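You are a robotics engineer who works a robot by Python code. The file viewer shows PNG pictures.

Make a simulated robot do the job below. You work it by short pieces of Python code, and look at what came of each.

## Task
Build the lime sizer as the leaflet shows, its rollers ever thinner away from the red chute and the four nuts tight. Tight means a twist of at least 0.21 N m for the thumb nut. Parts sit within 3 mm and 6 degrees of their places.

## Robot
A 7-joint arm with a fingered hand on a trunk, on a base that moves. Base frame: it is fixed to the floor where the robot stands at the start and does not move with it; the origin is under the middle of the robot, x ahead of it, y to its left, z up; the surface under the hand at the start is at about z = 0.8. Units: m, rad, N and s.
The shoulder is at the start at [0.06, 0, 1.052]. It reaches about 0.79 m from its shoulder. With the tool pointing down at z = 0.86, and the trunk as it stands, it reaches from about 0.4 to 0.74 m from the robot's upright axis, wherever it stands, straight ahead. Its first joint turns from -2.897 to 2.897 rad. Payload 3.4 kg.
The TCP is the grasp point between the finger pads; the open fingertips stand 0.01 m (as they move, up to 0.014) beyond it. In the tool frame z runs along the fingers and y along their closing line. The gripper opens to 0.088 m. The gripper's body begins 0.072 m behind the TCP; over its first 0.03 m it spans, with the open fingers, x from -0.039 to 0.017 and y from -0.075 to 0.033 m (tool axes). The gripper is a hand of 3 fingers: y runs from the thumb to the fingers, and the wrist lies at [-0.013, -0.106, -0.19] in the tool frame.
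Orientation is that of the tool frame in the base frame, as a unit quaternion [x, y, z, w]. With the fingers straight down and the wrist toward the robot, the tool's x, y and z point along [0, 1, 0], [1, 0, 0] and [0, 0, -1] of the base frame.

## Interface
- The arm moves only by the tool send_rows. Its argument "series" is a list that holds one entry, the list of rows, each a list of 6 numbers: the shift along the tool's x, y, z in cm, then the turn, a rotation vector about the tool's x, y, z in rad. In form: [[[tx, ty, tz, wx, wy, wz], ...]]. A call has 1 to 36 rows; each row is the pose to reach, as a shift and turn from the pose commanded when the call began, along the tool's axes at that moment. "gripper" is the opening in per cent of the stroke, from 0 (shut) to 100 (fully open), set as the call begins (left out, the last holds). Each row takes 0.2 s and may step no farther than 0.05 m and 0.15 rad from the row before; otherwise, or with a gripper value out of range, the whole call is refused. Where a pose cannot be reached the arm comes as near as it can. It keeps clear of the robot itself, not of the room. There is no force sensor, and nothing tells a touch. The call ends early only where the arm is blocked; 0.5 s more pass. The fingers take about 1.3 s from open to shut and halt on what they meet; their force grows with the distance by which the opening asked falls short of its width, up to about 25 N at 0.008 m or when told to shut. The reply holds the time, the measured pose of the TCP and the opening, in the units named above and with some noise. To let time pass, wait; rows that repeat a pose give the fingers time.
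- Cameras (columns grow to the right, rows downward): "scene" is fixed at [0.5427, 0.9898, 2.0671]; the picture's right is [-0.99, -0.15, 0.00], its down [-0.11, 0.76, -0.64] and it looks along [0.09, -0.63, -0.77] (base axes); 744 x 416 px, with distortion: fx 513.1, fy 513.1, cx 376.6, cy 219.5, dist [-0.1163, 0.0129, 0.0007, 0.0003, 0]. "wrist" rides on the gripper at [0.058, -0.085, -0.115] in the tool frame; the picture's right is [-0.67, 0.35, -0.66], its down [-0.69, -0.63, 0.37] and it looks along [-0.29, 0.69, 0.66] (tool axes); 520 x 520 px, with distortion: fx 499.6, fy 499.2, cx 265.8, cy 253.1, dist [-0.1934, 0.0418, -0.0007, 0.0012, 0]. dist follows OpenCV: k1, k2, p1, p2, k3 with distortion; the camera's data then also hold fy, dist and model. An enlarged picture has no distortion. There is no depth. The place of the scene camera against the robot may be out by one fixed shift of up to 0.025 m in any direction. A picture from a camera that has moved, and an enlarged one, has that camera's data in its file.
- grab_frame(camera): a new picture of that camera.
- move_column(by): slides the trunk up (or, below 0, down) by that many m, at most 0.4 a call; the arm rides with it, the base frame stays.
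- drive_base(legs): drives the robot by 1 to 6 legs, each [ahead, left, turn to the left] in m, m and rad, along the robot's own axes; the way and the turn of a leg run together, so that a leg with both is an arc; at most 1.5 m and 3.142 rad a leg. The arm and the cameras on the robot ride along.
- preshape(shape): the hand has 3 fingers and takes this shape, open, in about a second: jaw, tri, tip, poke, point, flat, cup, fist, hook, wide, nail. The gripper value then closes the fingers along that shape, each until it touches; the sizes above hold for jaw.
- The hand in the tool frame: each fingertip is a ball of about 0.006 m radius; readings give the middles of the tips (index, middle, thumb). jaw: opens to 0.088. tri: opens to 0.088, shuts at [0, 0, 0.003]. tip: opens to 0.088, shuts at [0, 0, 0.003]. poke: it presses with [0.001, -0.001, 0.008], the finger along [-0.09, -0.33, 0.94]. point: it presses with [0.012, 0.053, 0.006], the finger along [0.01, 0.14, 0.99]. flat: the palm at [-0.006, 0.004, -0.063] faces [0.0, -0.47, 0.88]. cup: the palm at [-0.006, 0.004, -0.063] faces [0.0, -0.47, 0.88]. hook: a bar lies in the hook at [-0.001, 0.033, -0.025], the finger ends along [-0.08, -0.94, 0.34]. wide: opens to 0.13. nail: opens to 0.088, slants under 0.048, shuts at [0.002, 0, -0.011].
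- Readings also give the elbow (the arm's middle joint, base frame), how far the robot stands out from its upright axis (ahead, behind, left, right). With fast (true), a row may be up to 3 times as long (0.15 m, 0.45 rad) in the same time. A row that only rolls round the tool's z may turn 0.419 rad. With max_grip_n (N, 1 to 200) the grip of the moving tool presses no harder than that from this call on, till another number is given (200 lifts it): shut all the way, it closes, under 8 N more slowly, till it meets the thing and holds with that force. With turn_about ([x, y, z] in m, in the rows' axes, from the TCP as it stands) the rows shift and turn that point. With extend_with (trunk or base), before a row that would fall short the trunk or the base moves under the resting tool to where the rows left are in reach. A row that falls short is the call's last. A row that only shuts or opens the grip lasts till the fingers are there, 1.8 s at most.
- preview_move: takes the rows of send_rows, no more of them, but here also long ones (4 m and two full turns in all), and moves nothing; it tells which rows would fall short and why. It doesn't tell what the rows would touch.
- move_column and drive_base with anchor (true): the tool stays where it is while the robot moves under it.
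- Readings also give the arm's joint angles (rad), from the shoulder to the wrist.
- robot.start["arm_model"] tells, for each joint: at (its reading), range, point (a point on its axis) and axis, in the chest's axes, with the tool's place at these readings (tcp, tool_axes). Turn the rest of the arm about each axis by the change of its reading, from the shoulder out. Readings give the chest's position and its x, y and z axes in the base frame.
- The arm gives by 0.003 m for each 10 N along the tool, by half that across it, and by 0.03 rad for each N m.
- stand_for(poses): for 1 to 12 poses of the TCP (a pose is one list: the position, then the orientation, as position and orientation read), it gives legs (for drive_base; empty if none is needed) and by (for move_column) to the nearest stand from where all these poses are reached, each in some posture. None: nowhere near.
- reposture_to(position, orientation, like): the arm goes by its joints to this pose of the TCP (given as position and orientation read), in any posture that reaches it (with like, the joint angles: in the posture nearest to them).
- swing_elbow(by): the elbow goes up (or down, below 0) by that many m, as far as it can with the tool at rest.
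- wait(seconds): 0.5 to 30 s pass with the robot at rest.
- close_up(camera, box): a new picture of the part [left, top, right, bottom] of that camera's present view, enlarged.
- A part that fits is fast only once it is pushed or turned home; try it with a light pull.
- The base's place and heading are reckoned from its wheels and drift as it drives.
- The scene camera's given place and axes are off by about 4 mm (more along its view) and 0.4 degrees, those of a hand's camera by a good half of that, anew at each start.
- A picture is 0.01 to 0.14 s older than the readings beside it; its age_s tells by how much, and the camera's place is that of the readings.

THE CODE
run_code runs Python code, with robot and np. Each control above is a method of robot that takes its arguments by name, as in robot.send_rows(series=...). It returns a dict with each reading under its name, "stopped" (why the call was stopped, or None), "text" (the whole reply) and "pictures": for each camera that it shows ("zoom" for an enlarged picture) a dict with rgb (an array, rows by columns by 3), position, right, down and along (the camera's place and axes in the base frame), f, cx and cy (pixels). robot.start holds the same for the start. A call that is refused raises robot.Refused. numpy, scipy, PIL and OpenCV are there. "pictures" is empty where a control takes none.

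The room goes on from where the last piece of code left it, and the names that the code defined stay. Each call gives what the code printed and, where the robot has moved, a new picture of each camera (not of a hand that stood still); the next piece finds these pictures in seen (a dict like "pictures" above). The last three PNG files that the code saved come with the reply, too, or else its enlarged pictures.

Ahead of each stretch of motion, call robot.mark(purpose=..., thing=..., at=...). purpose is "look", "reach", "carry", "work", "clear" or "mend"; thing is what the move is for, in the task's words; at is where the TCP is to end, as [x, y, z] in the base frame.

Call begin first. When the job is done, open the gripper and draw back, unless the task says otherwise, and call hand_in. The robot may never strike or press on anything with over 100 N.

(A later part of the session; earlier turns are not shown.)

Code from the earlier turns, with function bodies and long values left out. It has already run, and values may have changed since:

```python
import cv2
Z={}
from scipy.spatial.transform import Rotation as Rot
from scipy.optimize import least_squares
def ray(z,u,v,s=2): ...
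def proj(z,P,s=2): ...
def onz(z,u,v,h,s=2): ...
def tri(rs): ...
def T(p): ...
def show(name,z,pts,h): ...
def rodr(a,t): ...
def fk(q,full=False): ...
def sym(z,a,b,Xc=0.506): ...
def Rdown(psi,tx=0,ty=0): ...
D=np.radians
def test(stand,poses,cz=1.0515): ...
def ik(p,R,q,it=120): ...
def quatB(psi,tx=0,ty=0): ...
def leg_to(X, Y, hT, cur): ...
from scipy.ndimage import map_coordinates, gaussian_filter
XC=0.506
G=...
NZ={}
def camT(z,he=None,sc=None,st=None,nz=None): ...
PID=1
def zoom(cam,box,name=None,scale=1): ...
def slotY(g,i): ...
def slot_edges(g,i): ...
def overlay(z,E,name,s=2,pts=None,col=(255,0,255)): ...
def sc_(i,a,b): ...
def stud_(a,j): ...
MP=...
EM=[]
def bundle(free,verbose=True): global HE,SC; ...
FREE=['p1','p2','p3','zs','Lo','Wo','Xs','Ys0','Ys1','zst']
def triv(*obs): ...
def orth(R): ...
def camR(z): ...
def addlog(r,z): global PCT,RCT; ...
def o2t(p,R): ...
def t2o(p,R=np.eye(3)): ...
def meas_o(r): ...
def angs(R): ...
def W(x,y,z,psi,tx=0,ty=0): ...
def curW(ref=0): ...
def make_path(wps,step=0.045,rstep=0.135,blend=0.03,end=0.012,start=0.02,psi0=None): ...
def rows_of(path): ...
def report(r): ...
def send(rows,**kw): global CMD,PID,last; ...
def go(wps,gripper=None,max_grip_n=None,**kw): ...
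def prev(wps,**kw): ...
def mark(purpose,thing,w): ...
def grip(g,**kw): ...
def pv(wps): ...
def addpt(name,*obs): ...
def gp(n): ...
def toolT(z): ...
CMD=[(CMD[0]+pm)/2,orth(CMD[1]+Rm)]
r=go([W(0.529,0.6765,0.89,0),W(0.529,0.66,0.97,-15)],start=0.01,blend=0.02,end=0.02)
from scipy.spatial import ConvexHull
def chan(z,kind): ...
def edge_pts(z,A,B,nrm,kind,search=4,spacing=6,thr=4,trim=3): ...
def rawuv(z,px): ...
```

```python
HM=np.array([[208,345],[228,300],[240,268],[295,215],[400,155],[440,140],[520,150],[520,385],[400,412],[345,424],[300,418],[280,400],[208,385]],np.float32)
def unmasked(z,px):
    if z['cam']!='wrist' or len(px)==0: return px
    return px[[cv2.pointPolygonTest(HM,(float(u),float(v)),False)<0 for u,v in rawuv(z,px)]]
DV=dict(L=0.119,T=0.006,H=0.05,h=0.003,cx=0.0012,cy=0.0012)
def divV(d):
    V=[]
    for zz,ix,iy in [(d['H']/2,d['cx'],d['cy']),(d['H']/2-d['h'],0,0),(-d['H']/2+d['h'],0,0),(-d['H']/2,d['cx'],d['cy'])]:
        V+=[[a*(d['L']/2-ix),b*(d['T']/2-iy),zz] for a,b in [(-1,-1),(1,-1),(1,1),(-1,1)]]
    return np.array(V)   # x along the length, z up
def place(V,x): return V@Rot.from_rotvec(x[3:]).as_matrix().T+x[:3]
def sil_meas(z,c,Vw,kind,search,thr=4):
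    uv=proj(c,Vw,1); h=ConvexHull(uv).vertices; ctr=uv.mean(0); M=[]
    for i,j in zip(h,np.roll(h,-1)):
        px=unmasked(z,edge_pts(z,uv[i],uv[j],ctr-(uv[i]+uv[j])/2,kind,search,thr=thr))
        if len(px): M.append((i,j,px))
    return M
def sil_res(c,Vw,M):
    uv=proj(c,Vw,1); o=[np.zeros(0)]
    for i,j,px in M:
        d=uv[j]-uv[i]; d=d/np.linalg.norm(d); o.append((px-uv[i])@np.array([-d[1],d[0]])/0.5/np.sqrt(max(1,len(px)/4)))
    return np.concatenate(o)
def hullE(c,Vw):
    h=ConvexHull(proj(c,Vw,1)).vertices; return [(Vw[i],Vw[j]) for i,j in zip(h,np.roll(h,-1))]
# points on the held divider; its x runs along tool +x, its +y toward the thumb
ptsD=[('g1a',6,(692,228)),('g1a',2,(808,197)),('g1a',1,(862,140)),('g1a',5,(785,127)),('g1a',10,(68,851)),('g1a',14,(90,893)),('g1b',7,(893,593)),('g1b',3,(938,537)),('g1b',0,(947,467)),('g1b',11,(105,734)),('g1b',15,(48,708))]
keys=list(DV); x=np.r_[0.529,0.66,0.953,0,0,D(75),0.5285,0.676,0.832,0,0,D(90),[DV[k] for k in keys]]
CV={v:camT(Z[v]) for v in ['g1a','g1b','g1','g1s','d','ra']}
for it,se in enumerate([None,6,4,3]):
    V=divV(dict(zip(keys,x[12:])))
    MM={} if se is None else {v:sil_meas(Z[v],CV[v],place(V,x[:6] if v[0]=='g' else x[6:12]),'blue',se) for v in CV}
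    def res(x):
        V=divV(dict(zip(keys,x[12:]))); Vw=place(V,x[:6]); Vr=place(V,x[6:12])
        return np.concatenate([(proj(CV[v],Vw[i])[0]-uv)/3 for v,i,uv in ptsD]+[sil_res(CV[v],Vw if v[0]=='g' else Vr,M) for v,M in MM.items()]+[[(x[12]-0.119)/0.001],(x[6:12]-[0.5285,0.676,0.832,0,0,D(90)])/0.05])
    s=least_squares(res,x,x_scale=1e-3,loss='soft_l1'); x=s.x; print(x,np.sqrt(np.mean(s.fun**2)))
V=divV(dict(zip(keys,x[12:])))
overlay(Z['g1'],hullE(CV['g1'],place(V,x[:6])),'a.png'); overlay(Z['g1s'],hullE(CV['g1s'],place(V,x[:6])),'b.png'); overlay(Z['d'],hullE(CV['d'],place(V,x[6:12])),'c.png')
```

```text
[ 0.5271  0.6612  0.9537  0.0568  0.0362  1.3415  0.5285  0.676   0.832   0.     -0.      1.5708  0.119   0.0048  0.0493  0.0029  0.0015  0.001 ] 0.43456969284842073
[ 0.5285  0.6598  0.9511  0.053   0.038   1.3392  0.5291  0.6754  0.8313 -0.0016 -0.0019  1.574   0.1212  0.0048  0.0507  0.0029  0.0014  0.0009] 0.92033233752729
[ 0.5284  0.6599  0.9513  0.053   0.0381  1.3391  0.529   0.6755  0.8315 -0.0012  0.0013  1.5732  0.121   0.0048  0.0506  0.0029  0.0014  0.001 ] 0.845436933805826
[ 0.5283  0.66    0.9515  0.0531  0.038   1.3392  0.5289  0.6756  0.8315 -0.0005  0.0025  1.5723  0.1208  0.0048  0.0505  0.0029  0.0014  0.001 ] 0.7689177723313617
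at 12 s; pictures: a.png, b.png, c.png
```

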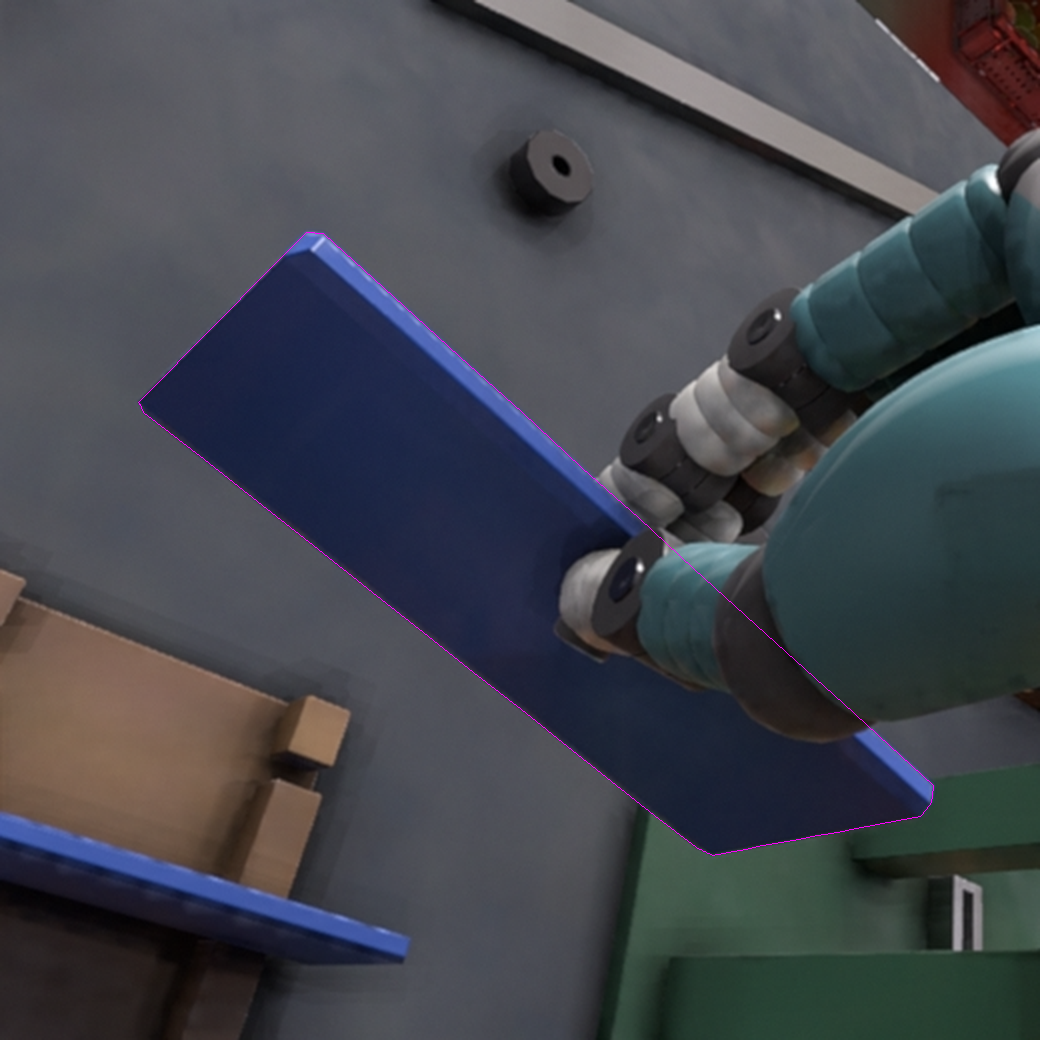

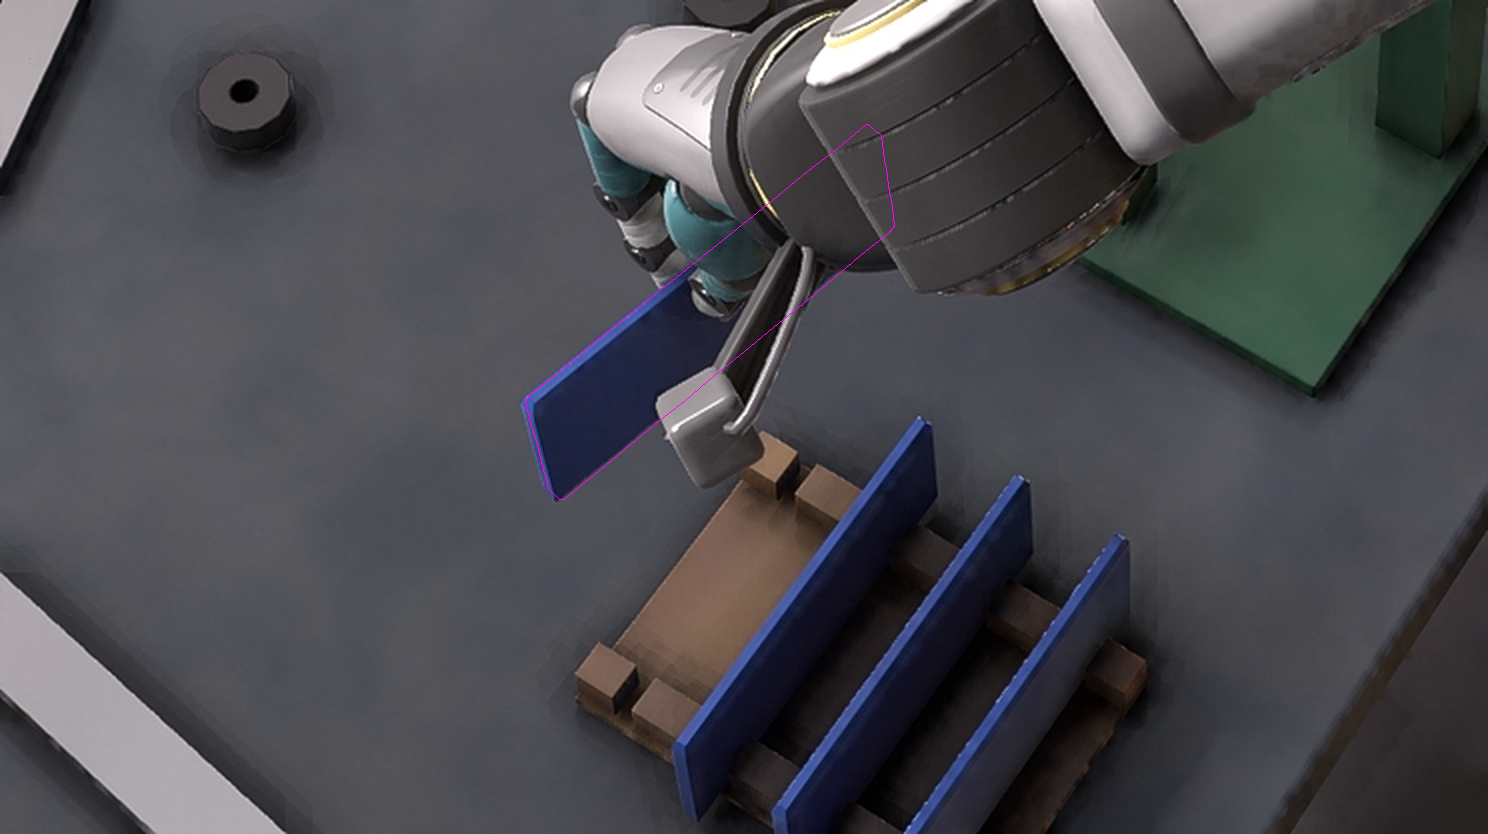

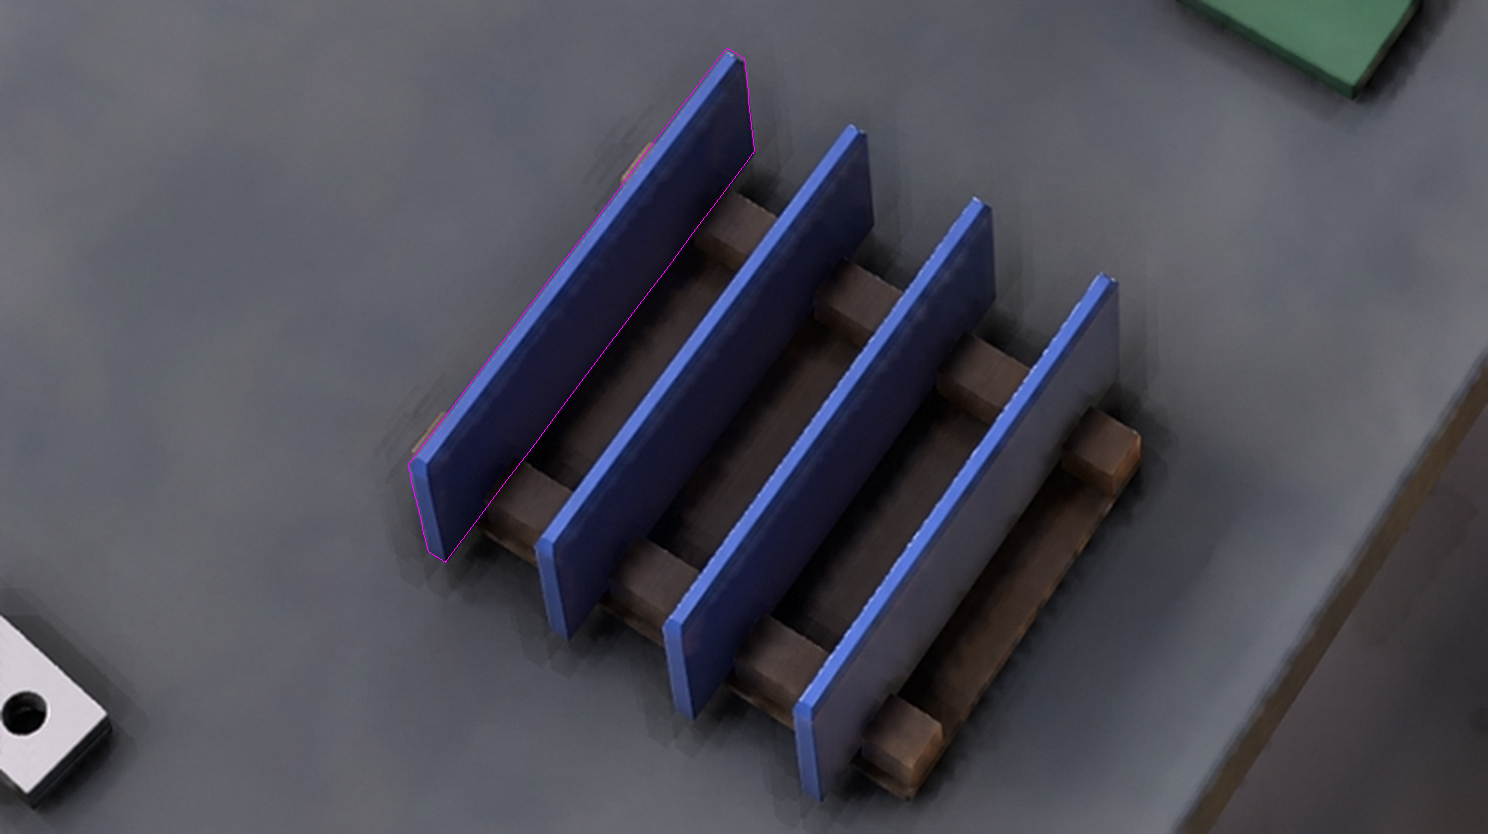

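```python
DV=dict(L=0.120,T=0.0048,H=0.0502,h=0.0029,cx=0.0014,cy=0.001); VD=divV(DV)
def fit_sil(V,views,x0,kind,searches=(8,4,3),prior=(0.01,0.15),wscene=0.5,thr=4):
    x=np.array(x0,float); C={v:camT(Z[v]) for v in views}
    for se in searches:
        MM={v:sil_meas(Z[v],C[v],place(V,x),kind,se,thr) for v in views}
        f=lambda y: np.concatenate([sil_res(C[v],place(V,y),M)*(wscene if Z[v]['cam']=='scene' else 1) for v,M in MM.items()]+[(y-x0)/np.r_[[prior[0]]*3,[prior[1]]*3]])
        s=least_squares(f,x,x_scale=1e-3,loss='cauchy'); x=s.x
    cov=np.linalg.inv(s.jac.T@s.jac); print('fit',x[:3],'rms',round(float(np.sqrt(np.mean(s.fun**2))),2),'n',len(s.fun),'sd',np.sqrt(np.diag(cov)))
    return x
def inhand(x,z):
    p,R=toolT(z); return R.T@(x[:3]-p),R.T@Rot.from_rotvec(x[3:]).as_matrix()
def fromhand(H,z):
    p,R=toolT(z); return np.r_[p+R@H[0],Rot.from_matrix(R@H[1]).as_rotvec()]
def tool_for(H,pos,yaw,psi_ref):
    Ro=Rot.from_euler('z',D(yaw)).as_matrix(); R=Ro@H[1].T; a=angs(R); a[0]+=2*np.pi*np.round((D(psi_ref)-a[0])/(2*np.pi)); return np.r_[np.array(pos)-R@H[0],a]
def eul(x): return Rot.from_rotvec(x[3:]).as_euler('ZYX',degrees=True).round(2)
xd=fit_sil(VD,['g1','g1a','g1b'],x[:6],'blue'); HD=inhand(xd,Z['g1']); print(eul(xd),HD)
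tg=tool_for(HD,[XC,slotY(G,4),G['zs']+0.025+0.010],0,-90); print(tg[:3],np.degrees(tg[3:]))
wps=[W(0.525,0.60,1.06,-35),W(0.506,0.33,1.06,-85),tg+[0,0.02,0.06,0,0,0],tg]
prev(wps,blend=[0.05,0.08,0.03])
r=go(wps,blend=[0.05,0.08,0.03]); print(r['fingertips'])
Z['s4']=zoom('wrist',[0,110,410,520],'a.png',2)
Z['s4s']=zoom('scene',[390,160,514,250],'b.png',2)
```

```text
fit [0.5279 0.6605 0.9523] rms 0.55 n 373 sd [0.     0.     0.     0.0005 0.0006 0.0004]
[76.78 -0.19  3.53] (array([ 0.0032, -0.0026,  0.0157]), array([[ 0.9994, -0.0339, -0.003 ],
       [-0.0336, -0.9975,  0.0628],
       [-0.0051, -0.0627, -0.998 ]]))
[0.5028 0.0632 0.8761] [-91.9368  -3.603   -0.1709]
19 rows: every row is in reach
fingertips at the last pose, as now bent (base frame): [[0.485, -0.165, 0.873], [0.474, -0.16, 0.873], [0.485, -0.152, 0.873]]
19 rows
t 16.9 stopped None meas [0.5045 0.0628 0.8778] [-91.89  -3.75   0.07] cmd [0.5028 0.0632 0.8761] [-91.94  -3.6   -0.17] gap 0.0 q [0.663, 0.794, 0.197, 1.412, -1.077, 0.876, 1.759] trunk 0.065
[[0.0056, 0.005, 0.0038], [-0.0077, 0.0053, 0.0031], [0.0012, -0.0063, 0.0018]]
at 17 s; pictures: scene, wrist, a.png, b.png
```

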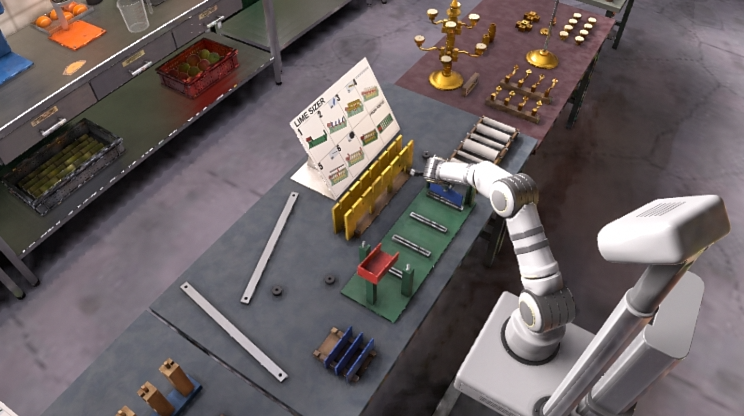

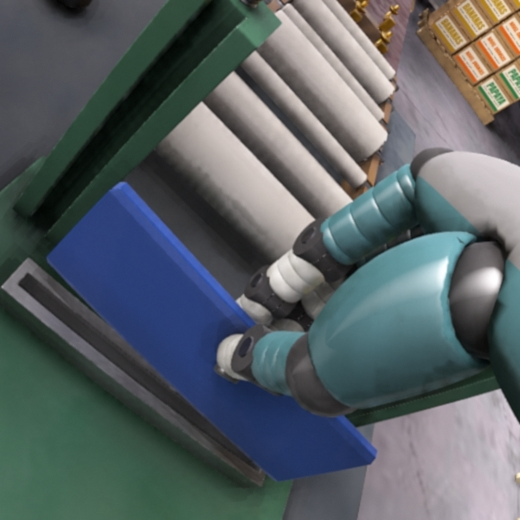

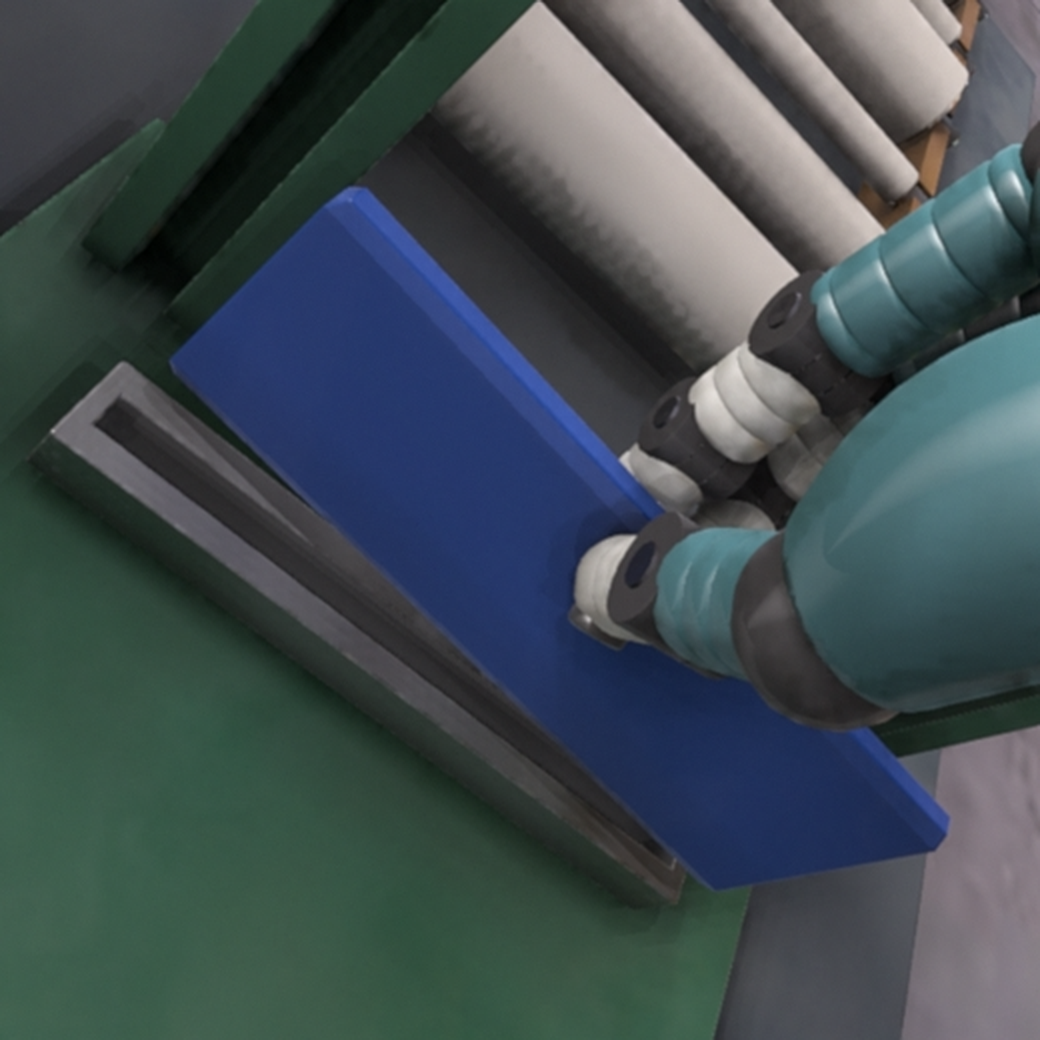

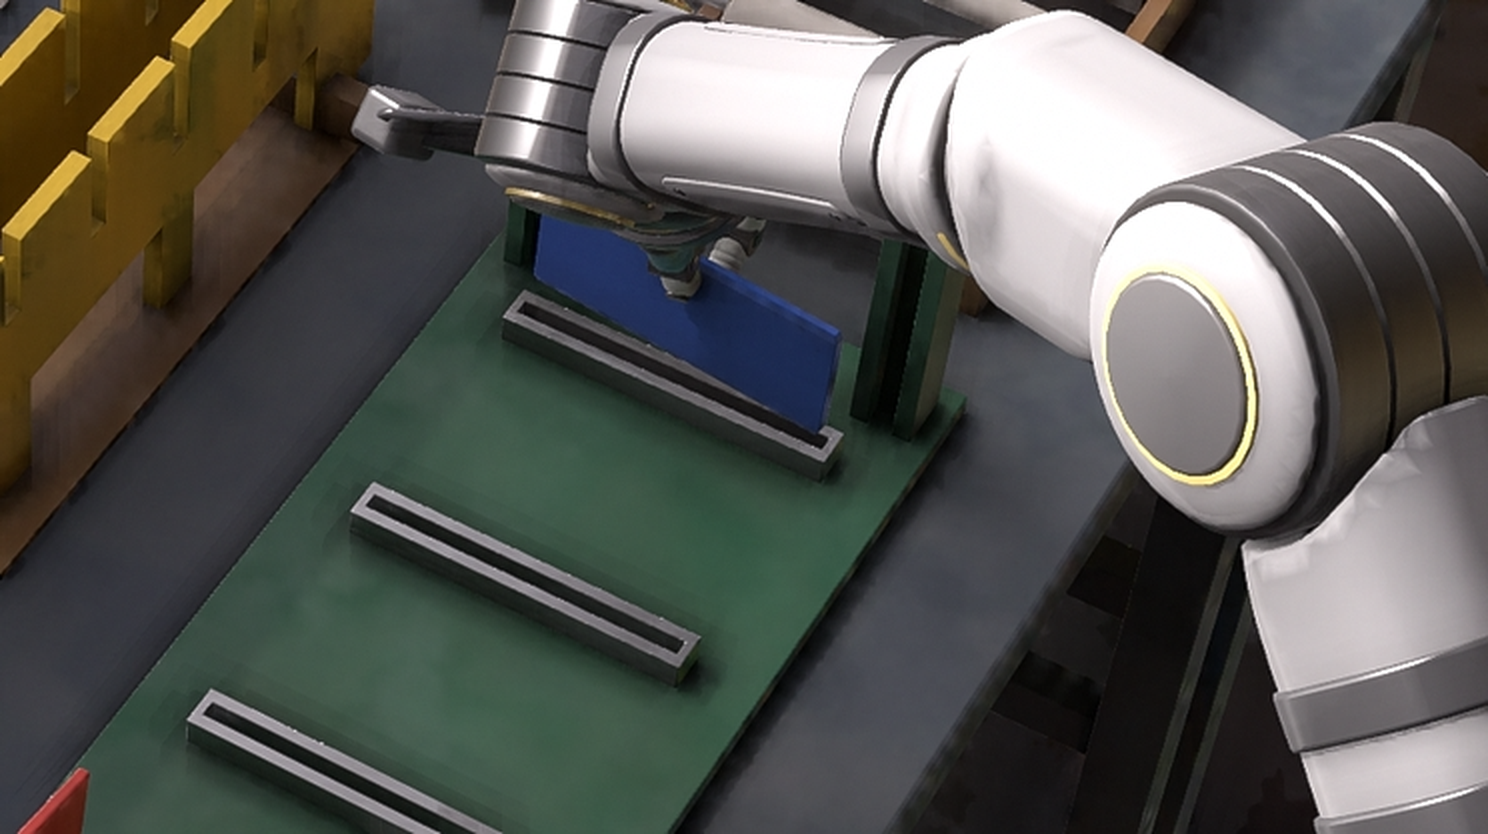

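```python
def si_(i,a,b): return lambda g: np.array([XC+a*g['Li'],slotY(g,i)+b*g['Wi'],g['zs']])
MP+=[('s4',sc_(4,1,-1),(124,361)),('s4',sc_(4,1,1),(50,432)),('s4',sc_(4,-1,1),(678,903)),('s4',si_(4,1,-1),(121,397)),('s4',si_(4,1,1),(94,423)),('s4',si_(4,-1,1),(672,871))]
MP+=[('v2',si_(2,-1,1),(192,497)),('v2',si_(2,-1,-1),(221,519)),('v2',si_(2,1,1),(528,102)),('v2',si_(2,1,-1),(549,121)),('w1',si_(4,-1,1),(241,446)),('w1',si_(4,-1,-1),(261,485)),('w1',si_(4,1,1),(824,215)),('w1',si_(4,1,-1),(842,248))]
FREE+=['Li','Wi']
for v,n,uv in [('g1','n1',(561,165))]: MP.append((v,lambda g,n=n: np.array([g[n+'x'],g[n+'y'],g[n+'z']]),uv))
def add_slot_edges(v,slots,which=range(8),search=3,kind='rb'):
    z=Z[v]; c=camT(z); allp=[]
    for i in slots:
        for j,(A,B,inw) in enumerate(slot_edges(G,i)):
            if j not in which: continue
            uv=proj(c,np.array([A,B,(A+B)/2,(A+B)/2+inw*0.002]),1)
            px=unmasked(z,edge_pts(z,uv[0],uv[1],uv[3]-uv[2],kind,search,spacing=10,thr=5))
            if len(px)>=2: EM.append((v,lambda g,i=i,j=j: slot_edges(g,i)[j],px)); allp.append(px)
    return np.concatenate(allp)*2+0.5
bundle(FREE)
E=[e for i in (1,2,3,4) for e in slot_edges(G,i)]
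xd=fit_sil(VD,['s4'],np.r_[0.506,0.0647,0.862,0,0,-0.1],'blue',searches=(20,12,6,3,3)); print(eul(xd))
xd2=fit_sil(VD,['s4','s4s'],xd,'blue',searches=(4,3)); print(eul(xd2))
overlay(Z['s4'],E+hullE(camT(Z['s4']),place(VD,xd)),'a.png'); overlay(Z['s4s'],E+hullE(camT(Z['s4s']),place(VD,xd)),'b.png')
```

```text
rms pts 1.0234896351694105 edges 0
{'p1': 0.108, 'p2': 0.2158, 'p3': 0.3233, 'zs': 0.8248, 'Lo': 0.0639, 'Wo': 0.0077, 'Xs': 0.0699, 'Ys0': 0.024, 'Ys1': 0.4296, 'zst': 0.9561, 'dAx': 0.5263, 'dAy': 0.7359, 'dAz': 0.8097, 'dBx': 0.5243, 'dBy': 0.6183, 'dBz': 0.8153, 'dCx': 0.5265, 'dCy': 0.7347, 'dCz': 0.8562, 'dDx': 0.5254, 'dDy': 0.6169, 'dDz': 0.8555, 'n1x': 0.7489, 'n1y': 0.6231, 'n1z': 0.8222, 'h1x': 0.8088, 'h1y': 0.6905, 'h1z': 0.8139, 'pcx': 0.5944, 'pcy': 0.5274, 'pcz': 0.8137, 'Li': 0.0607, 'Wi': 0.0032}
HE [ 0.0003  0.0001  0.0002 -0.0003 -0.0024 -0.0019] SC [ 0.0037 -0.0031 -0.0014  0.001   0.0015  0.0024]
ST {0: array([0.0008, 0.0024, 0.0011]), 1: array([-0.003 ,  0.0098,  0.0111])}
NZ {0: array([ 0.    ,  0.    , -0.0002, -0.0005, -0.0006,  0.    ]), 1: array([-0.    , -0.0001, -0.    ,  0.0005,  0.0011,  0.0001]), 2: array([-0.0001, -0.0002, -0.0001, -0.    ,  0.0003, -0.0004]), 5: array([ 0.0003,  0.0003,  0.0001,  0.0003, -0.0006,  0.0007]), 6: array([-0.0001,  0.    ,  0.0002,  0.    ,  0.0002,  0.    ])}
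fit [0.5057 0.0645 0.8611] rms 0.46 n 150 sd [0.0001 0.0001 0.0002 0.0029 0.0031 0.0027]
[-6.09 -0.23  1.25]
fit [0.5057 0.0646 0.8612] rms 0.45 n 202 sd [0.0001 0.0002 0.0002 0.0029 0.0031 0.0028]
[-6.   -0.3   1.23]
at 17 s; pictures: a.png, b.png
```

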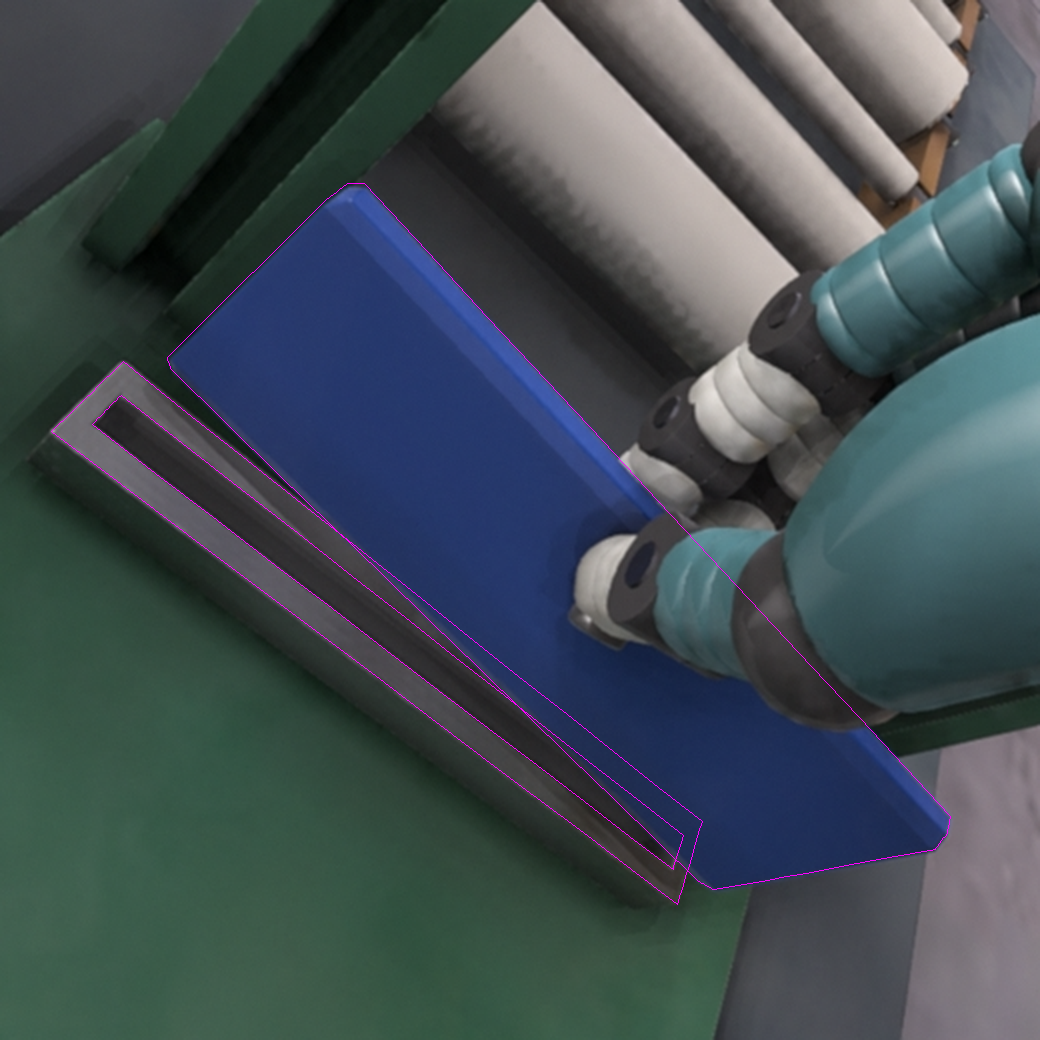

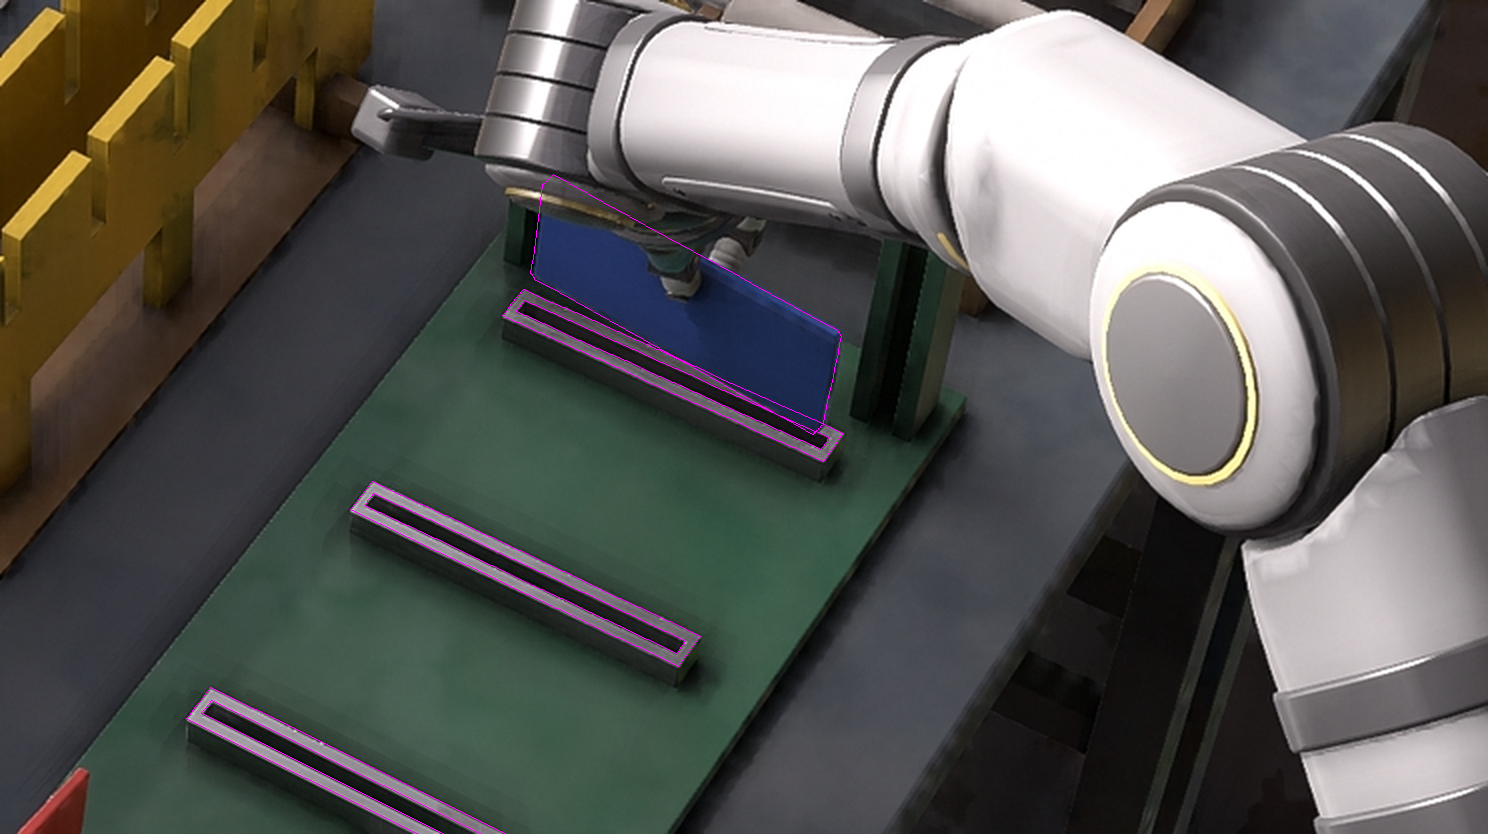

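```python
_edge_pts0=edge_pts
def edge_pts(z,A,B,nrm,kind,search=4,spacing=6,thr=4,trim=3):
    px=_edge_pts0(z,A,B,nrm,kind,search,spacing,thr,trim)
    if kind in('gray','rb') or len(px)==0: return px
    if 'sm' not in z: z['sm']=[gaussian_filter(z['rgb'][...,k].astype(float),0.6) for k in range(3)]
    d=(B-A)/np.linalg.norm(B-A); n=np.array([-d[1],d[0]]); s=np.arange(-4,4.01,0.25); out=[]
    for p in px:
        pr=np.array([np.mean([map_coordinates(im,(p+k*d+s[:,None]*n)[:,::-1].T,order=1) for k in(-1.5,0,1.5)],0) for im in z['sm']])
        u=pr[:,-4:].mean(1)-pr[:,:4].mean(1); u/=np.linalg.norm(u)+1e-9; pr=u@pr
        g=pr[6:]-pr[:-6]; ss=s[3:-3]; i=int(np.argmax(g)); lo,hi=max(0,i-5),min(len(g),i+6); w=np.clip(g[lo:hi]-0.5*g[i],0,None)
        if w.sum()>0: out.append(p+n*(w@ss[lo:hi]/w.sum()))
    return np.array(out).reshape(-1,2)
xd=fit_sil(VD,['s4'],xd,'blue',searches=(4,3)); print(eul(xd))
print(eul(fit_sil(VD,['s4s'],xd,'blue',searches=(4,3))))
def corrected(x,pos,yaw,rot=1.0):
    """commanded pose that takes the part from pose x to (pos, yaw, upright)"""
    p,R=o2t(*CMD); Ro=Rot.from_rotvec(x[3:]).as_matrix(); dR=Rot.from_rotvec(rot*Rot.from_matrix(Rot.from_euler('z',D(yaw)).as_matrix()@Ro.T).as_rotvec()).as_matrix()
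    return np.r_[np.array(pos)+dR@(p-x[:3]),angs(dR@R)]
tg=corrected(xd,[XC,slotY(G,4),G['zs']+0.0251+0.002],0); print(tg[:3],np.degrees(tg[3:]))
r=go([tg],max_grip_n=12,end=0.008,start=0.012); print(r['fingertips'])
Z['s4b']=zoom('wrist',[0,110,410,520])
xd=fit_sil(VD,['s4b'],np.r_[XC,slotY(G,4),0.852,0,0,0],'blue',searches=(20,12,6,3,3)); print(eul(xd))
overlay(Z['s4b'],E+hullE(camT(Z['s4b']),place(VD,xd)),'a.png')
```

```text
fit [0.5055 0.0645 0.8609] rms 0.24 n 150 sd [0.0001 0.0001 0.0002 0.0025 0.0029 0.0024]
[-6.09 -0.26  1.19]
fit [0.5048 0.0655 0.8626] rms 0.33 n 58 sd [0.0023 0.006  0.0069 0.0155 0.0171 0.0137]
[-6.58  0.24  1.76]
[0.5032 0.0639 0.8671] [-85.8645  -4.7702  -0.5169]
4 rows
t 18.1 stopped None meas [0.5048 0.0638 0.8674] [-86.18  -4.49  -0.33] cmd [0.5032 0.0639 0.8671] [-85.86  -4.77  -0.52] gap 0.0 q [0.663, 0.777, 0.178, 1.482, -1.143, 0.778, 1.754] trunk 0.065
[[0.0056, 0.005, 0.0038], [-0.0092, 0.0074, 0.0038], [-0.0012, -0.0063, 0.0025]]
fit [0.502  0.0644 0.8515] rms 0.37 n 145 sd [0.0001 0.0002 0.0002 0.0024 0.0035 0.0026]
[6.96 0.94 1.33]
at 18 s; pictures: scene, wrist, a.png
```

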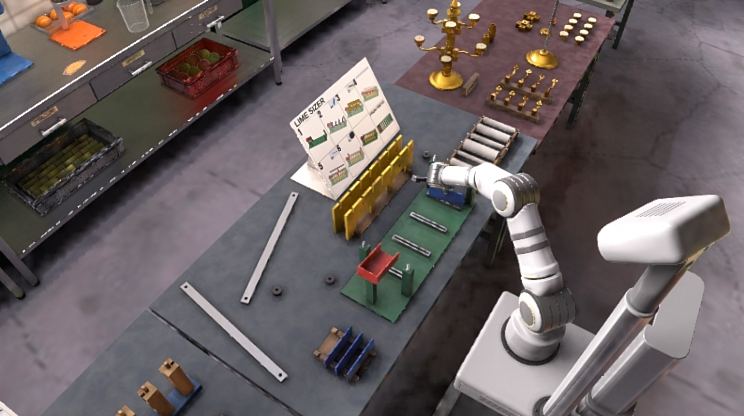

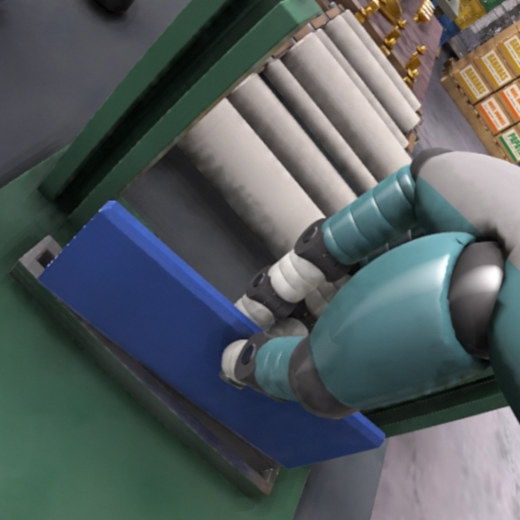

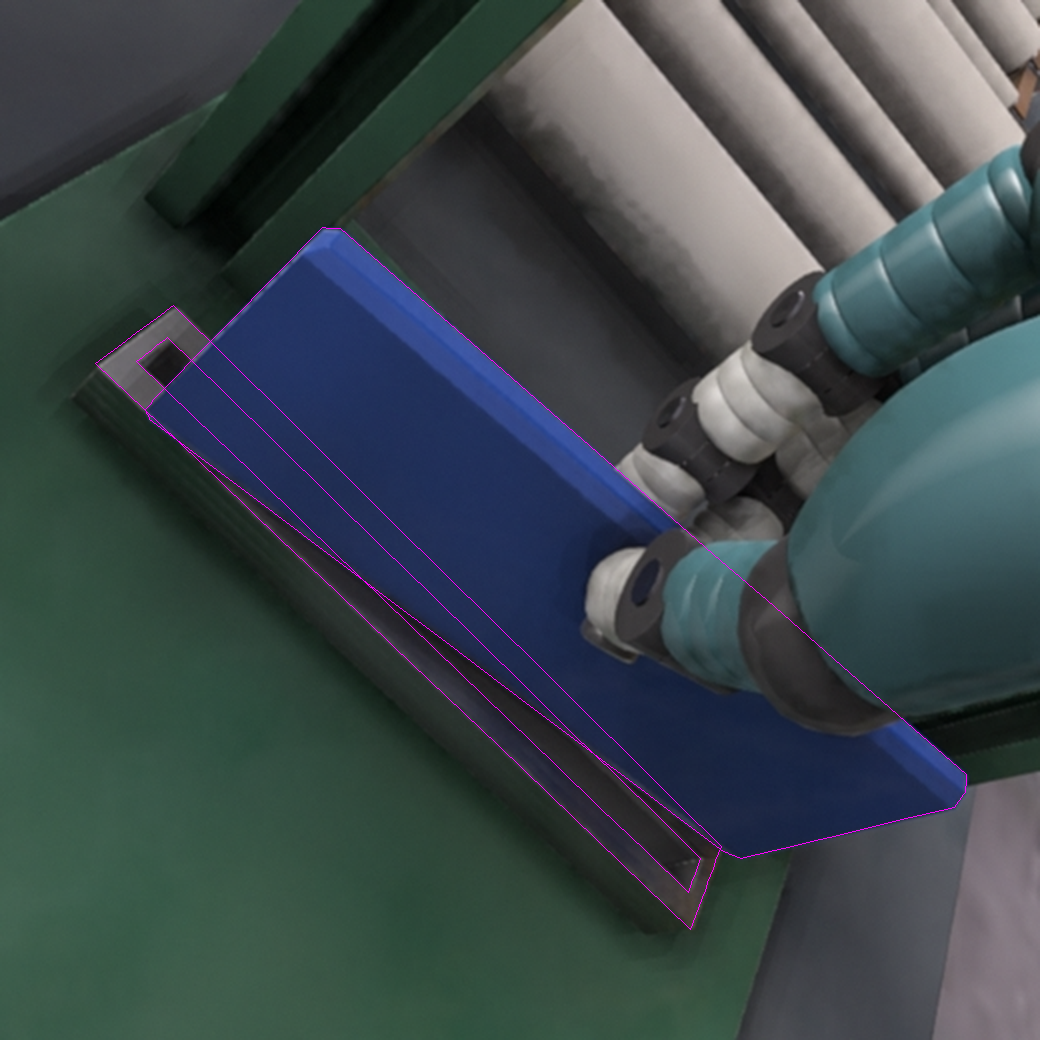

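```python
tg=corrected(xd,[XC,slotY(G,4),G['zs']+0.0251+0.002],0); print(tg[:3],np.degrees(tg[3:]))
r=go([tg],end=0.012,start=0.02); print(r['fingertips'])
def look_div(i,x0,name='a.png',key=None):
    key=key or 'dv%d'%PID
    Z[key]=zoom('wrist',[0,110,410,520])
    x=fit_sil(VD,[key],x0,'blue',searches=(20,12,6,3,3)); print('euler',eul(x),'slot',XC,slotY(G,i),'bottom over slot top',x[2]-0.0251-G['zs'])
    overlay(Z[key],E+hullE(camT(Z[key]),place(VD,x)),name); return x,key
xd,k=look_div(4,np.r_[XC,slotY(G,4),0.852,0,0,0])
```

```text
[0.5069 0.0644 0.8675] [-92.8593  -6.0537   0.4859]
3 rows
t 19.1 stopped None meas [0.5065 0.0653 0.8664] [-92.75  -6.12   0.56] cmd [0.5069 0.0644 0.8675] [-92.86  -6.05   0.49] gap 0.0 q [0.616, 0.81, 0.154, 1.431, -1.126, 0.864, 1.855] trunk 0.065
[[0.0056, 0.005, 0.0038], [-0.0093, 0.0058, 0.0038], [-0.0015, -0.0065, 0.0031]]
fit [0.504  0.0662 0.8503] rms 0.7 n 145 sd [0.0001 0.0002 0.0002 0.0025 0.0038 0.0028]
euler [-0.16  0.28 -1.15] slot 0.506 0.0647 bottom over slot top 0.0004184025634654809
at 19 s; pictures: scene, wrist, a.png
```

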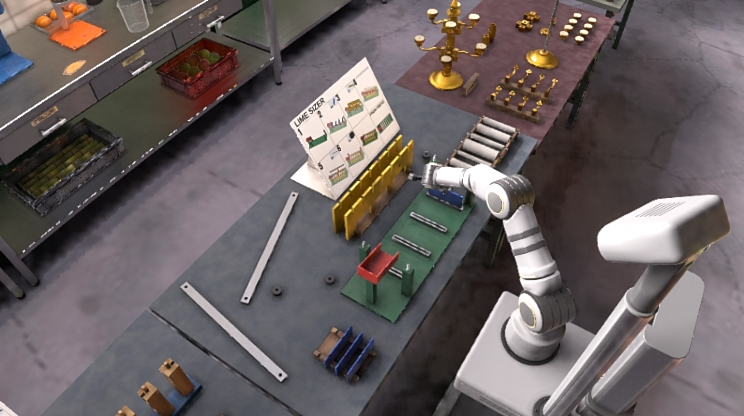

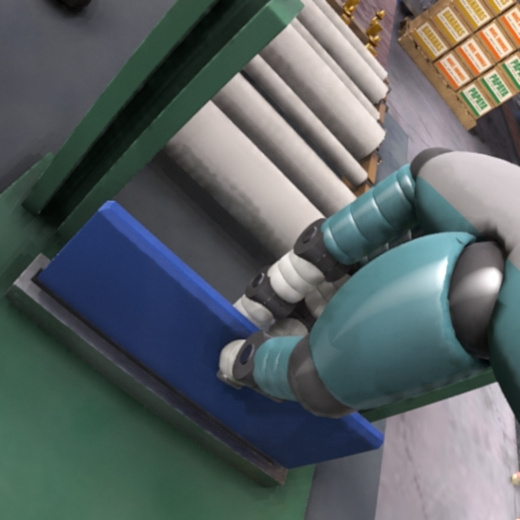

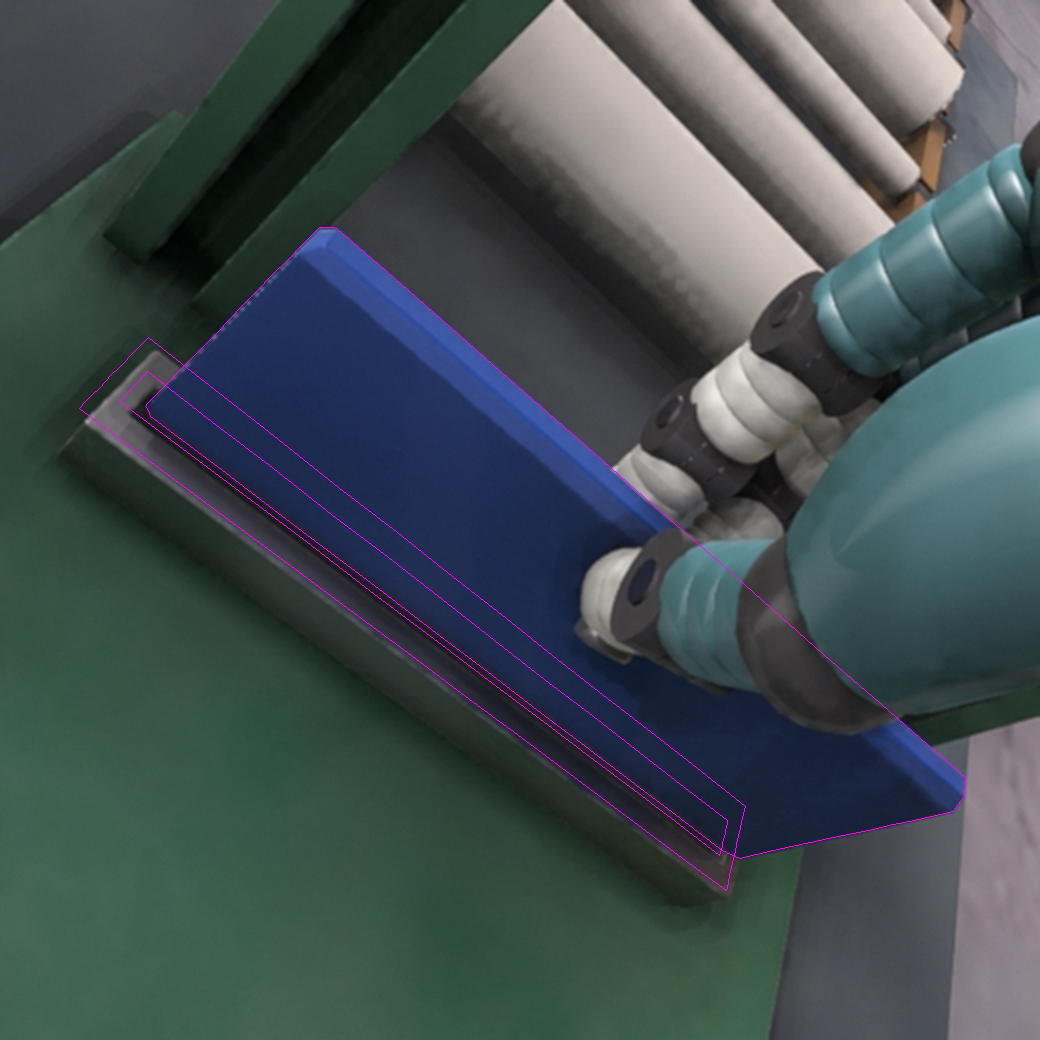

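```python
def localize(views,edges,kind='rb',occl=None,searches=(10,6,3,3),prior=(0.0012,0.003),pts=(),thr=4):
    """fit the pose noise of these wrist views (one pose) to known edges (A,B,bright side[,kind])"""
    pid=Z[views[0]]['pid']; n=NZ.get(pid,np.zeros(6)).copy()
    for se in searches:
        M=[]
        for v in views:
            z=Z[v]; c=camT(z,nz=n)
            for e in edges:
                A,B,inw=e[:3]
                if min((A-c['position'])@c['along'],(B-c['position'])@c['along'])<0.03: continue
                uv=proj(c,np.array([A,B,(A+B)/2,(A+B)/2+inw*0.002]),1)
                px=unmasked(z,edge_pts(z,uv[0],uv[1],uv[3]-uv[2],e[3] if len(e)>3 else kind,se,spacing=6,thr=thr))
                if occl is not None and v in occl and len(px): px=px[[cv2.pointPolygonTest(occl[v],(float(a),float(b)),True)<-4 for a,b in px]]
                if len(px): M.append((v,A,B,px))
        def f(y):
            C={v:camT(Z[v],nz=y) for v in views}
            return np.concatenate([sil_res(C[v],np.array([A,B]),[(0,1,px)]) for v,A,B,px in M]+[(proj(C[v],P)[0]-uv)/1.5 for v,P,uv in pts]+[y/np.r_[[prior[0]]*3,[prior[1]]*3]])
        s=least_squares(f,n,x_scale=1e-3,loss='cauchy' if se<6 else 'soft_l1'); n=s.x
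    NZ[pid]=n; print('loc',n,'rms',round(float(np.sqrt(np.mean(s.fun**2))),2),'n',len(s.fun))
def hull2(z,Vw):
    uv=proj(camT(z),Vw,1); return uv[ConvexHull(uv).vertices].astype(np.float32)
def look_div(i,x0,name='a.png',key=None,wsl=None):
    if key is None: key='dv%d'%PID; Z[key]=zoom('wrist',[0,110,410,520])
    x=fit_sil(VD,[key],x0,'blue',searches=(20,12,6,3,3)); H=inhand(x,Z[key])
    localize([key],slot_edges(G,i),occl={key:hull2(Z[key],place(VD,x))})
    x=fromhand(H,Z[key])
    b=place(np.array([[-0.06,0,-0.0251],[0.06,0,-0.0251]]),x)
    print('euler',eul(x),'bottom ends minus slot (mm)',(b-[[XC-0.06*np.sign(b[1,0]-b[0,0]),slotY(G,i),G['zs']],[XC+0.06*np.sign(b[1,0]-b[0,0]),slotY(G,i),G['zs']]]).ravel()*1000)
    overlay(Z[key],E+hullE(camT(Z[key]),place(VD,x)),name); return x,key
xd,k=look_div(4,xd,key=k)
```

```text
fit [0.504  0.0662 0.8503] rms 0.69 n 145 sd [0.0001 0.0002 0.0002 0.0025 0.0038 0.0028]
loc [ 0.0018 -0.0013 -0.0001  0.0011  0.0065  0.0003] rms 0.73 n 121
euler [-0.15  0.65 -1.09] bottom ends minus slot (mm) [-0.5739 -0.0817  1.0081 -0.5821 -0.3891 -0.354 ]
at 19 s; pictures: a.png
```

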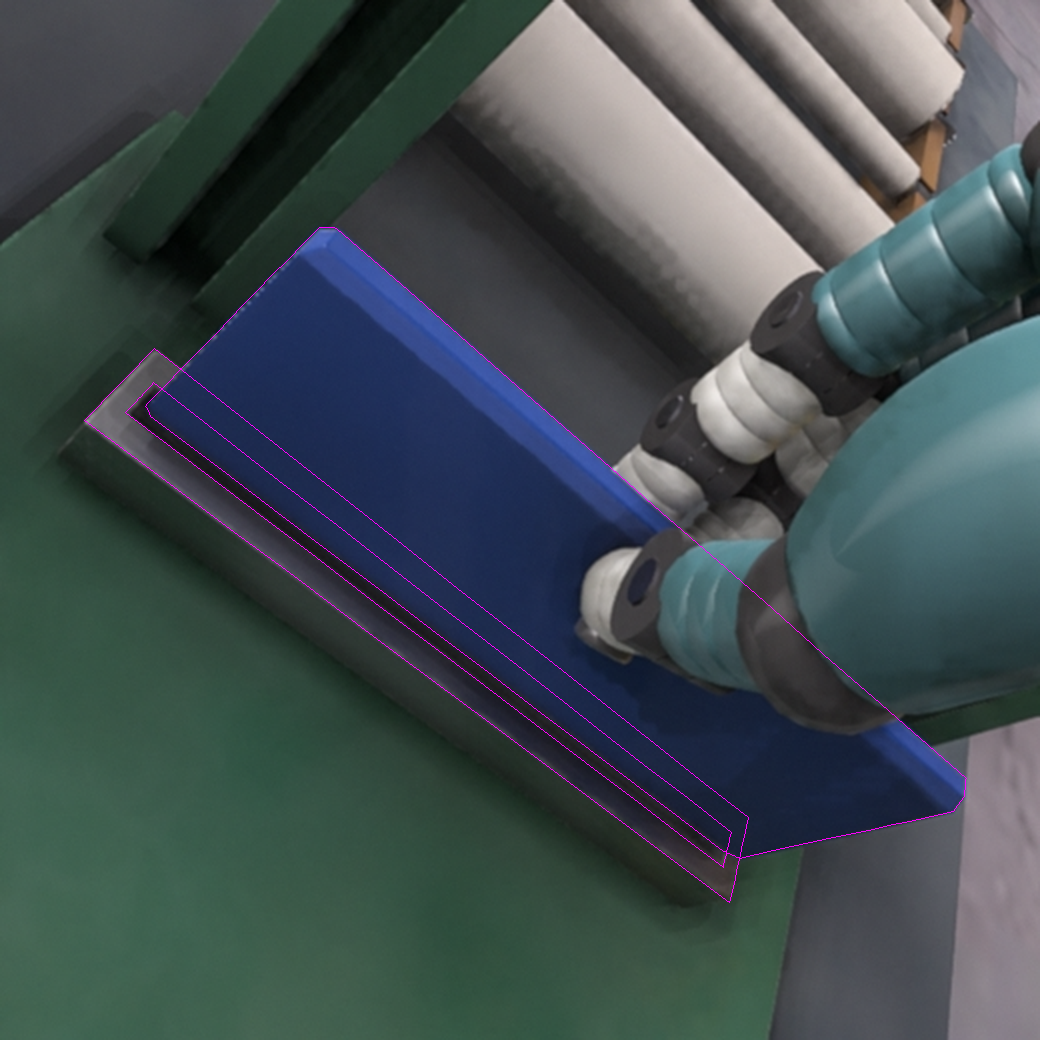

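```python
c=curW(D(-90)); tg=c+[0.0005,0.0002,-0.0145,0,0,0]
mark('work','blue divider',tg)
r=go([tg],step=0.005,start=0.004,end=0.003); print(r['fingertips'])
xd,k=look_div(4,np.r_[XC,slotY(G,4),0.838,0,0,0])
Z['t']=zoom('scene',[410,175,490,220],'b.png',2)
```

```text
4 rows
t 20.4 stopped None meas [0.5081 0.0634 0.8542] [-92.75  -6.12   0.56] cmd [0.5074 0.0646 0.853 ] [-92.86  -6.05   0.49] gap 0.0 q [0.604, 0.841, 0.14, 1.424, -1.14, 0.846, 1.883] trunk 0.065
[[0.0056, 0.005, 0.0038], [-0.0093, 0.0058, 0.0038], [-0.0015, -0.0065, 0.0031]]
fit [0.5057 0.0619 0.833 ] rms 1.36 n 90 sd [0.0001 0.0003 0.0003 0.0057 0.0079 0.0052]
loc [ 0.0001 -0.0011  0.0006  0.0003  0.0008  0.0002] rms 0.81 n 69
euler [-3.12  0.25 -6.8 ] bottom ends minus slot (mm) [ -0.3155  -3.5635 -15.8284  -0.4946 -10.097  -16.3468]
at 20 s; pictures: scene, wrist, a.png, b.png
```

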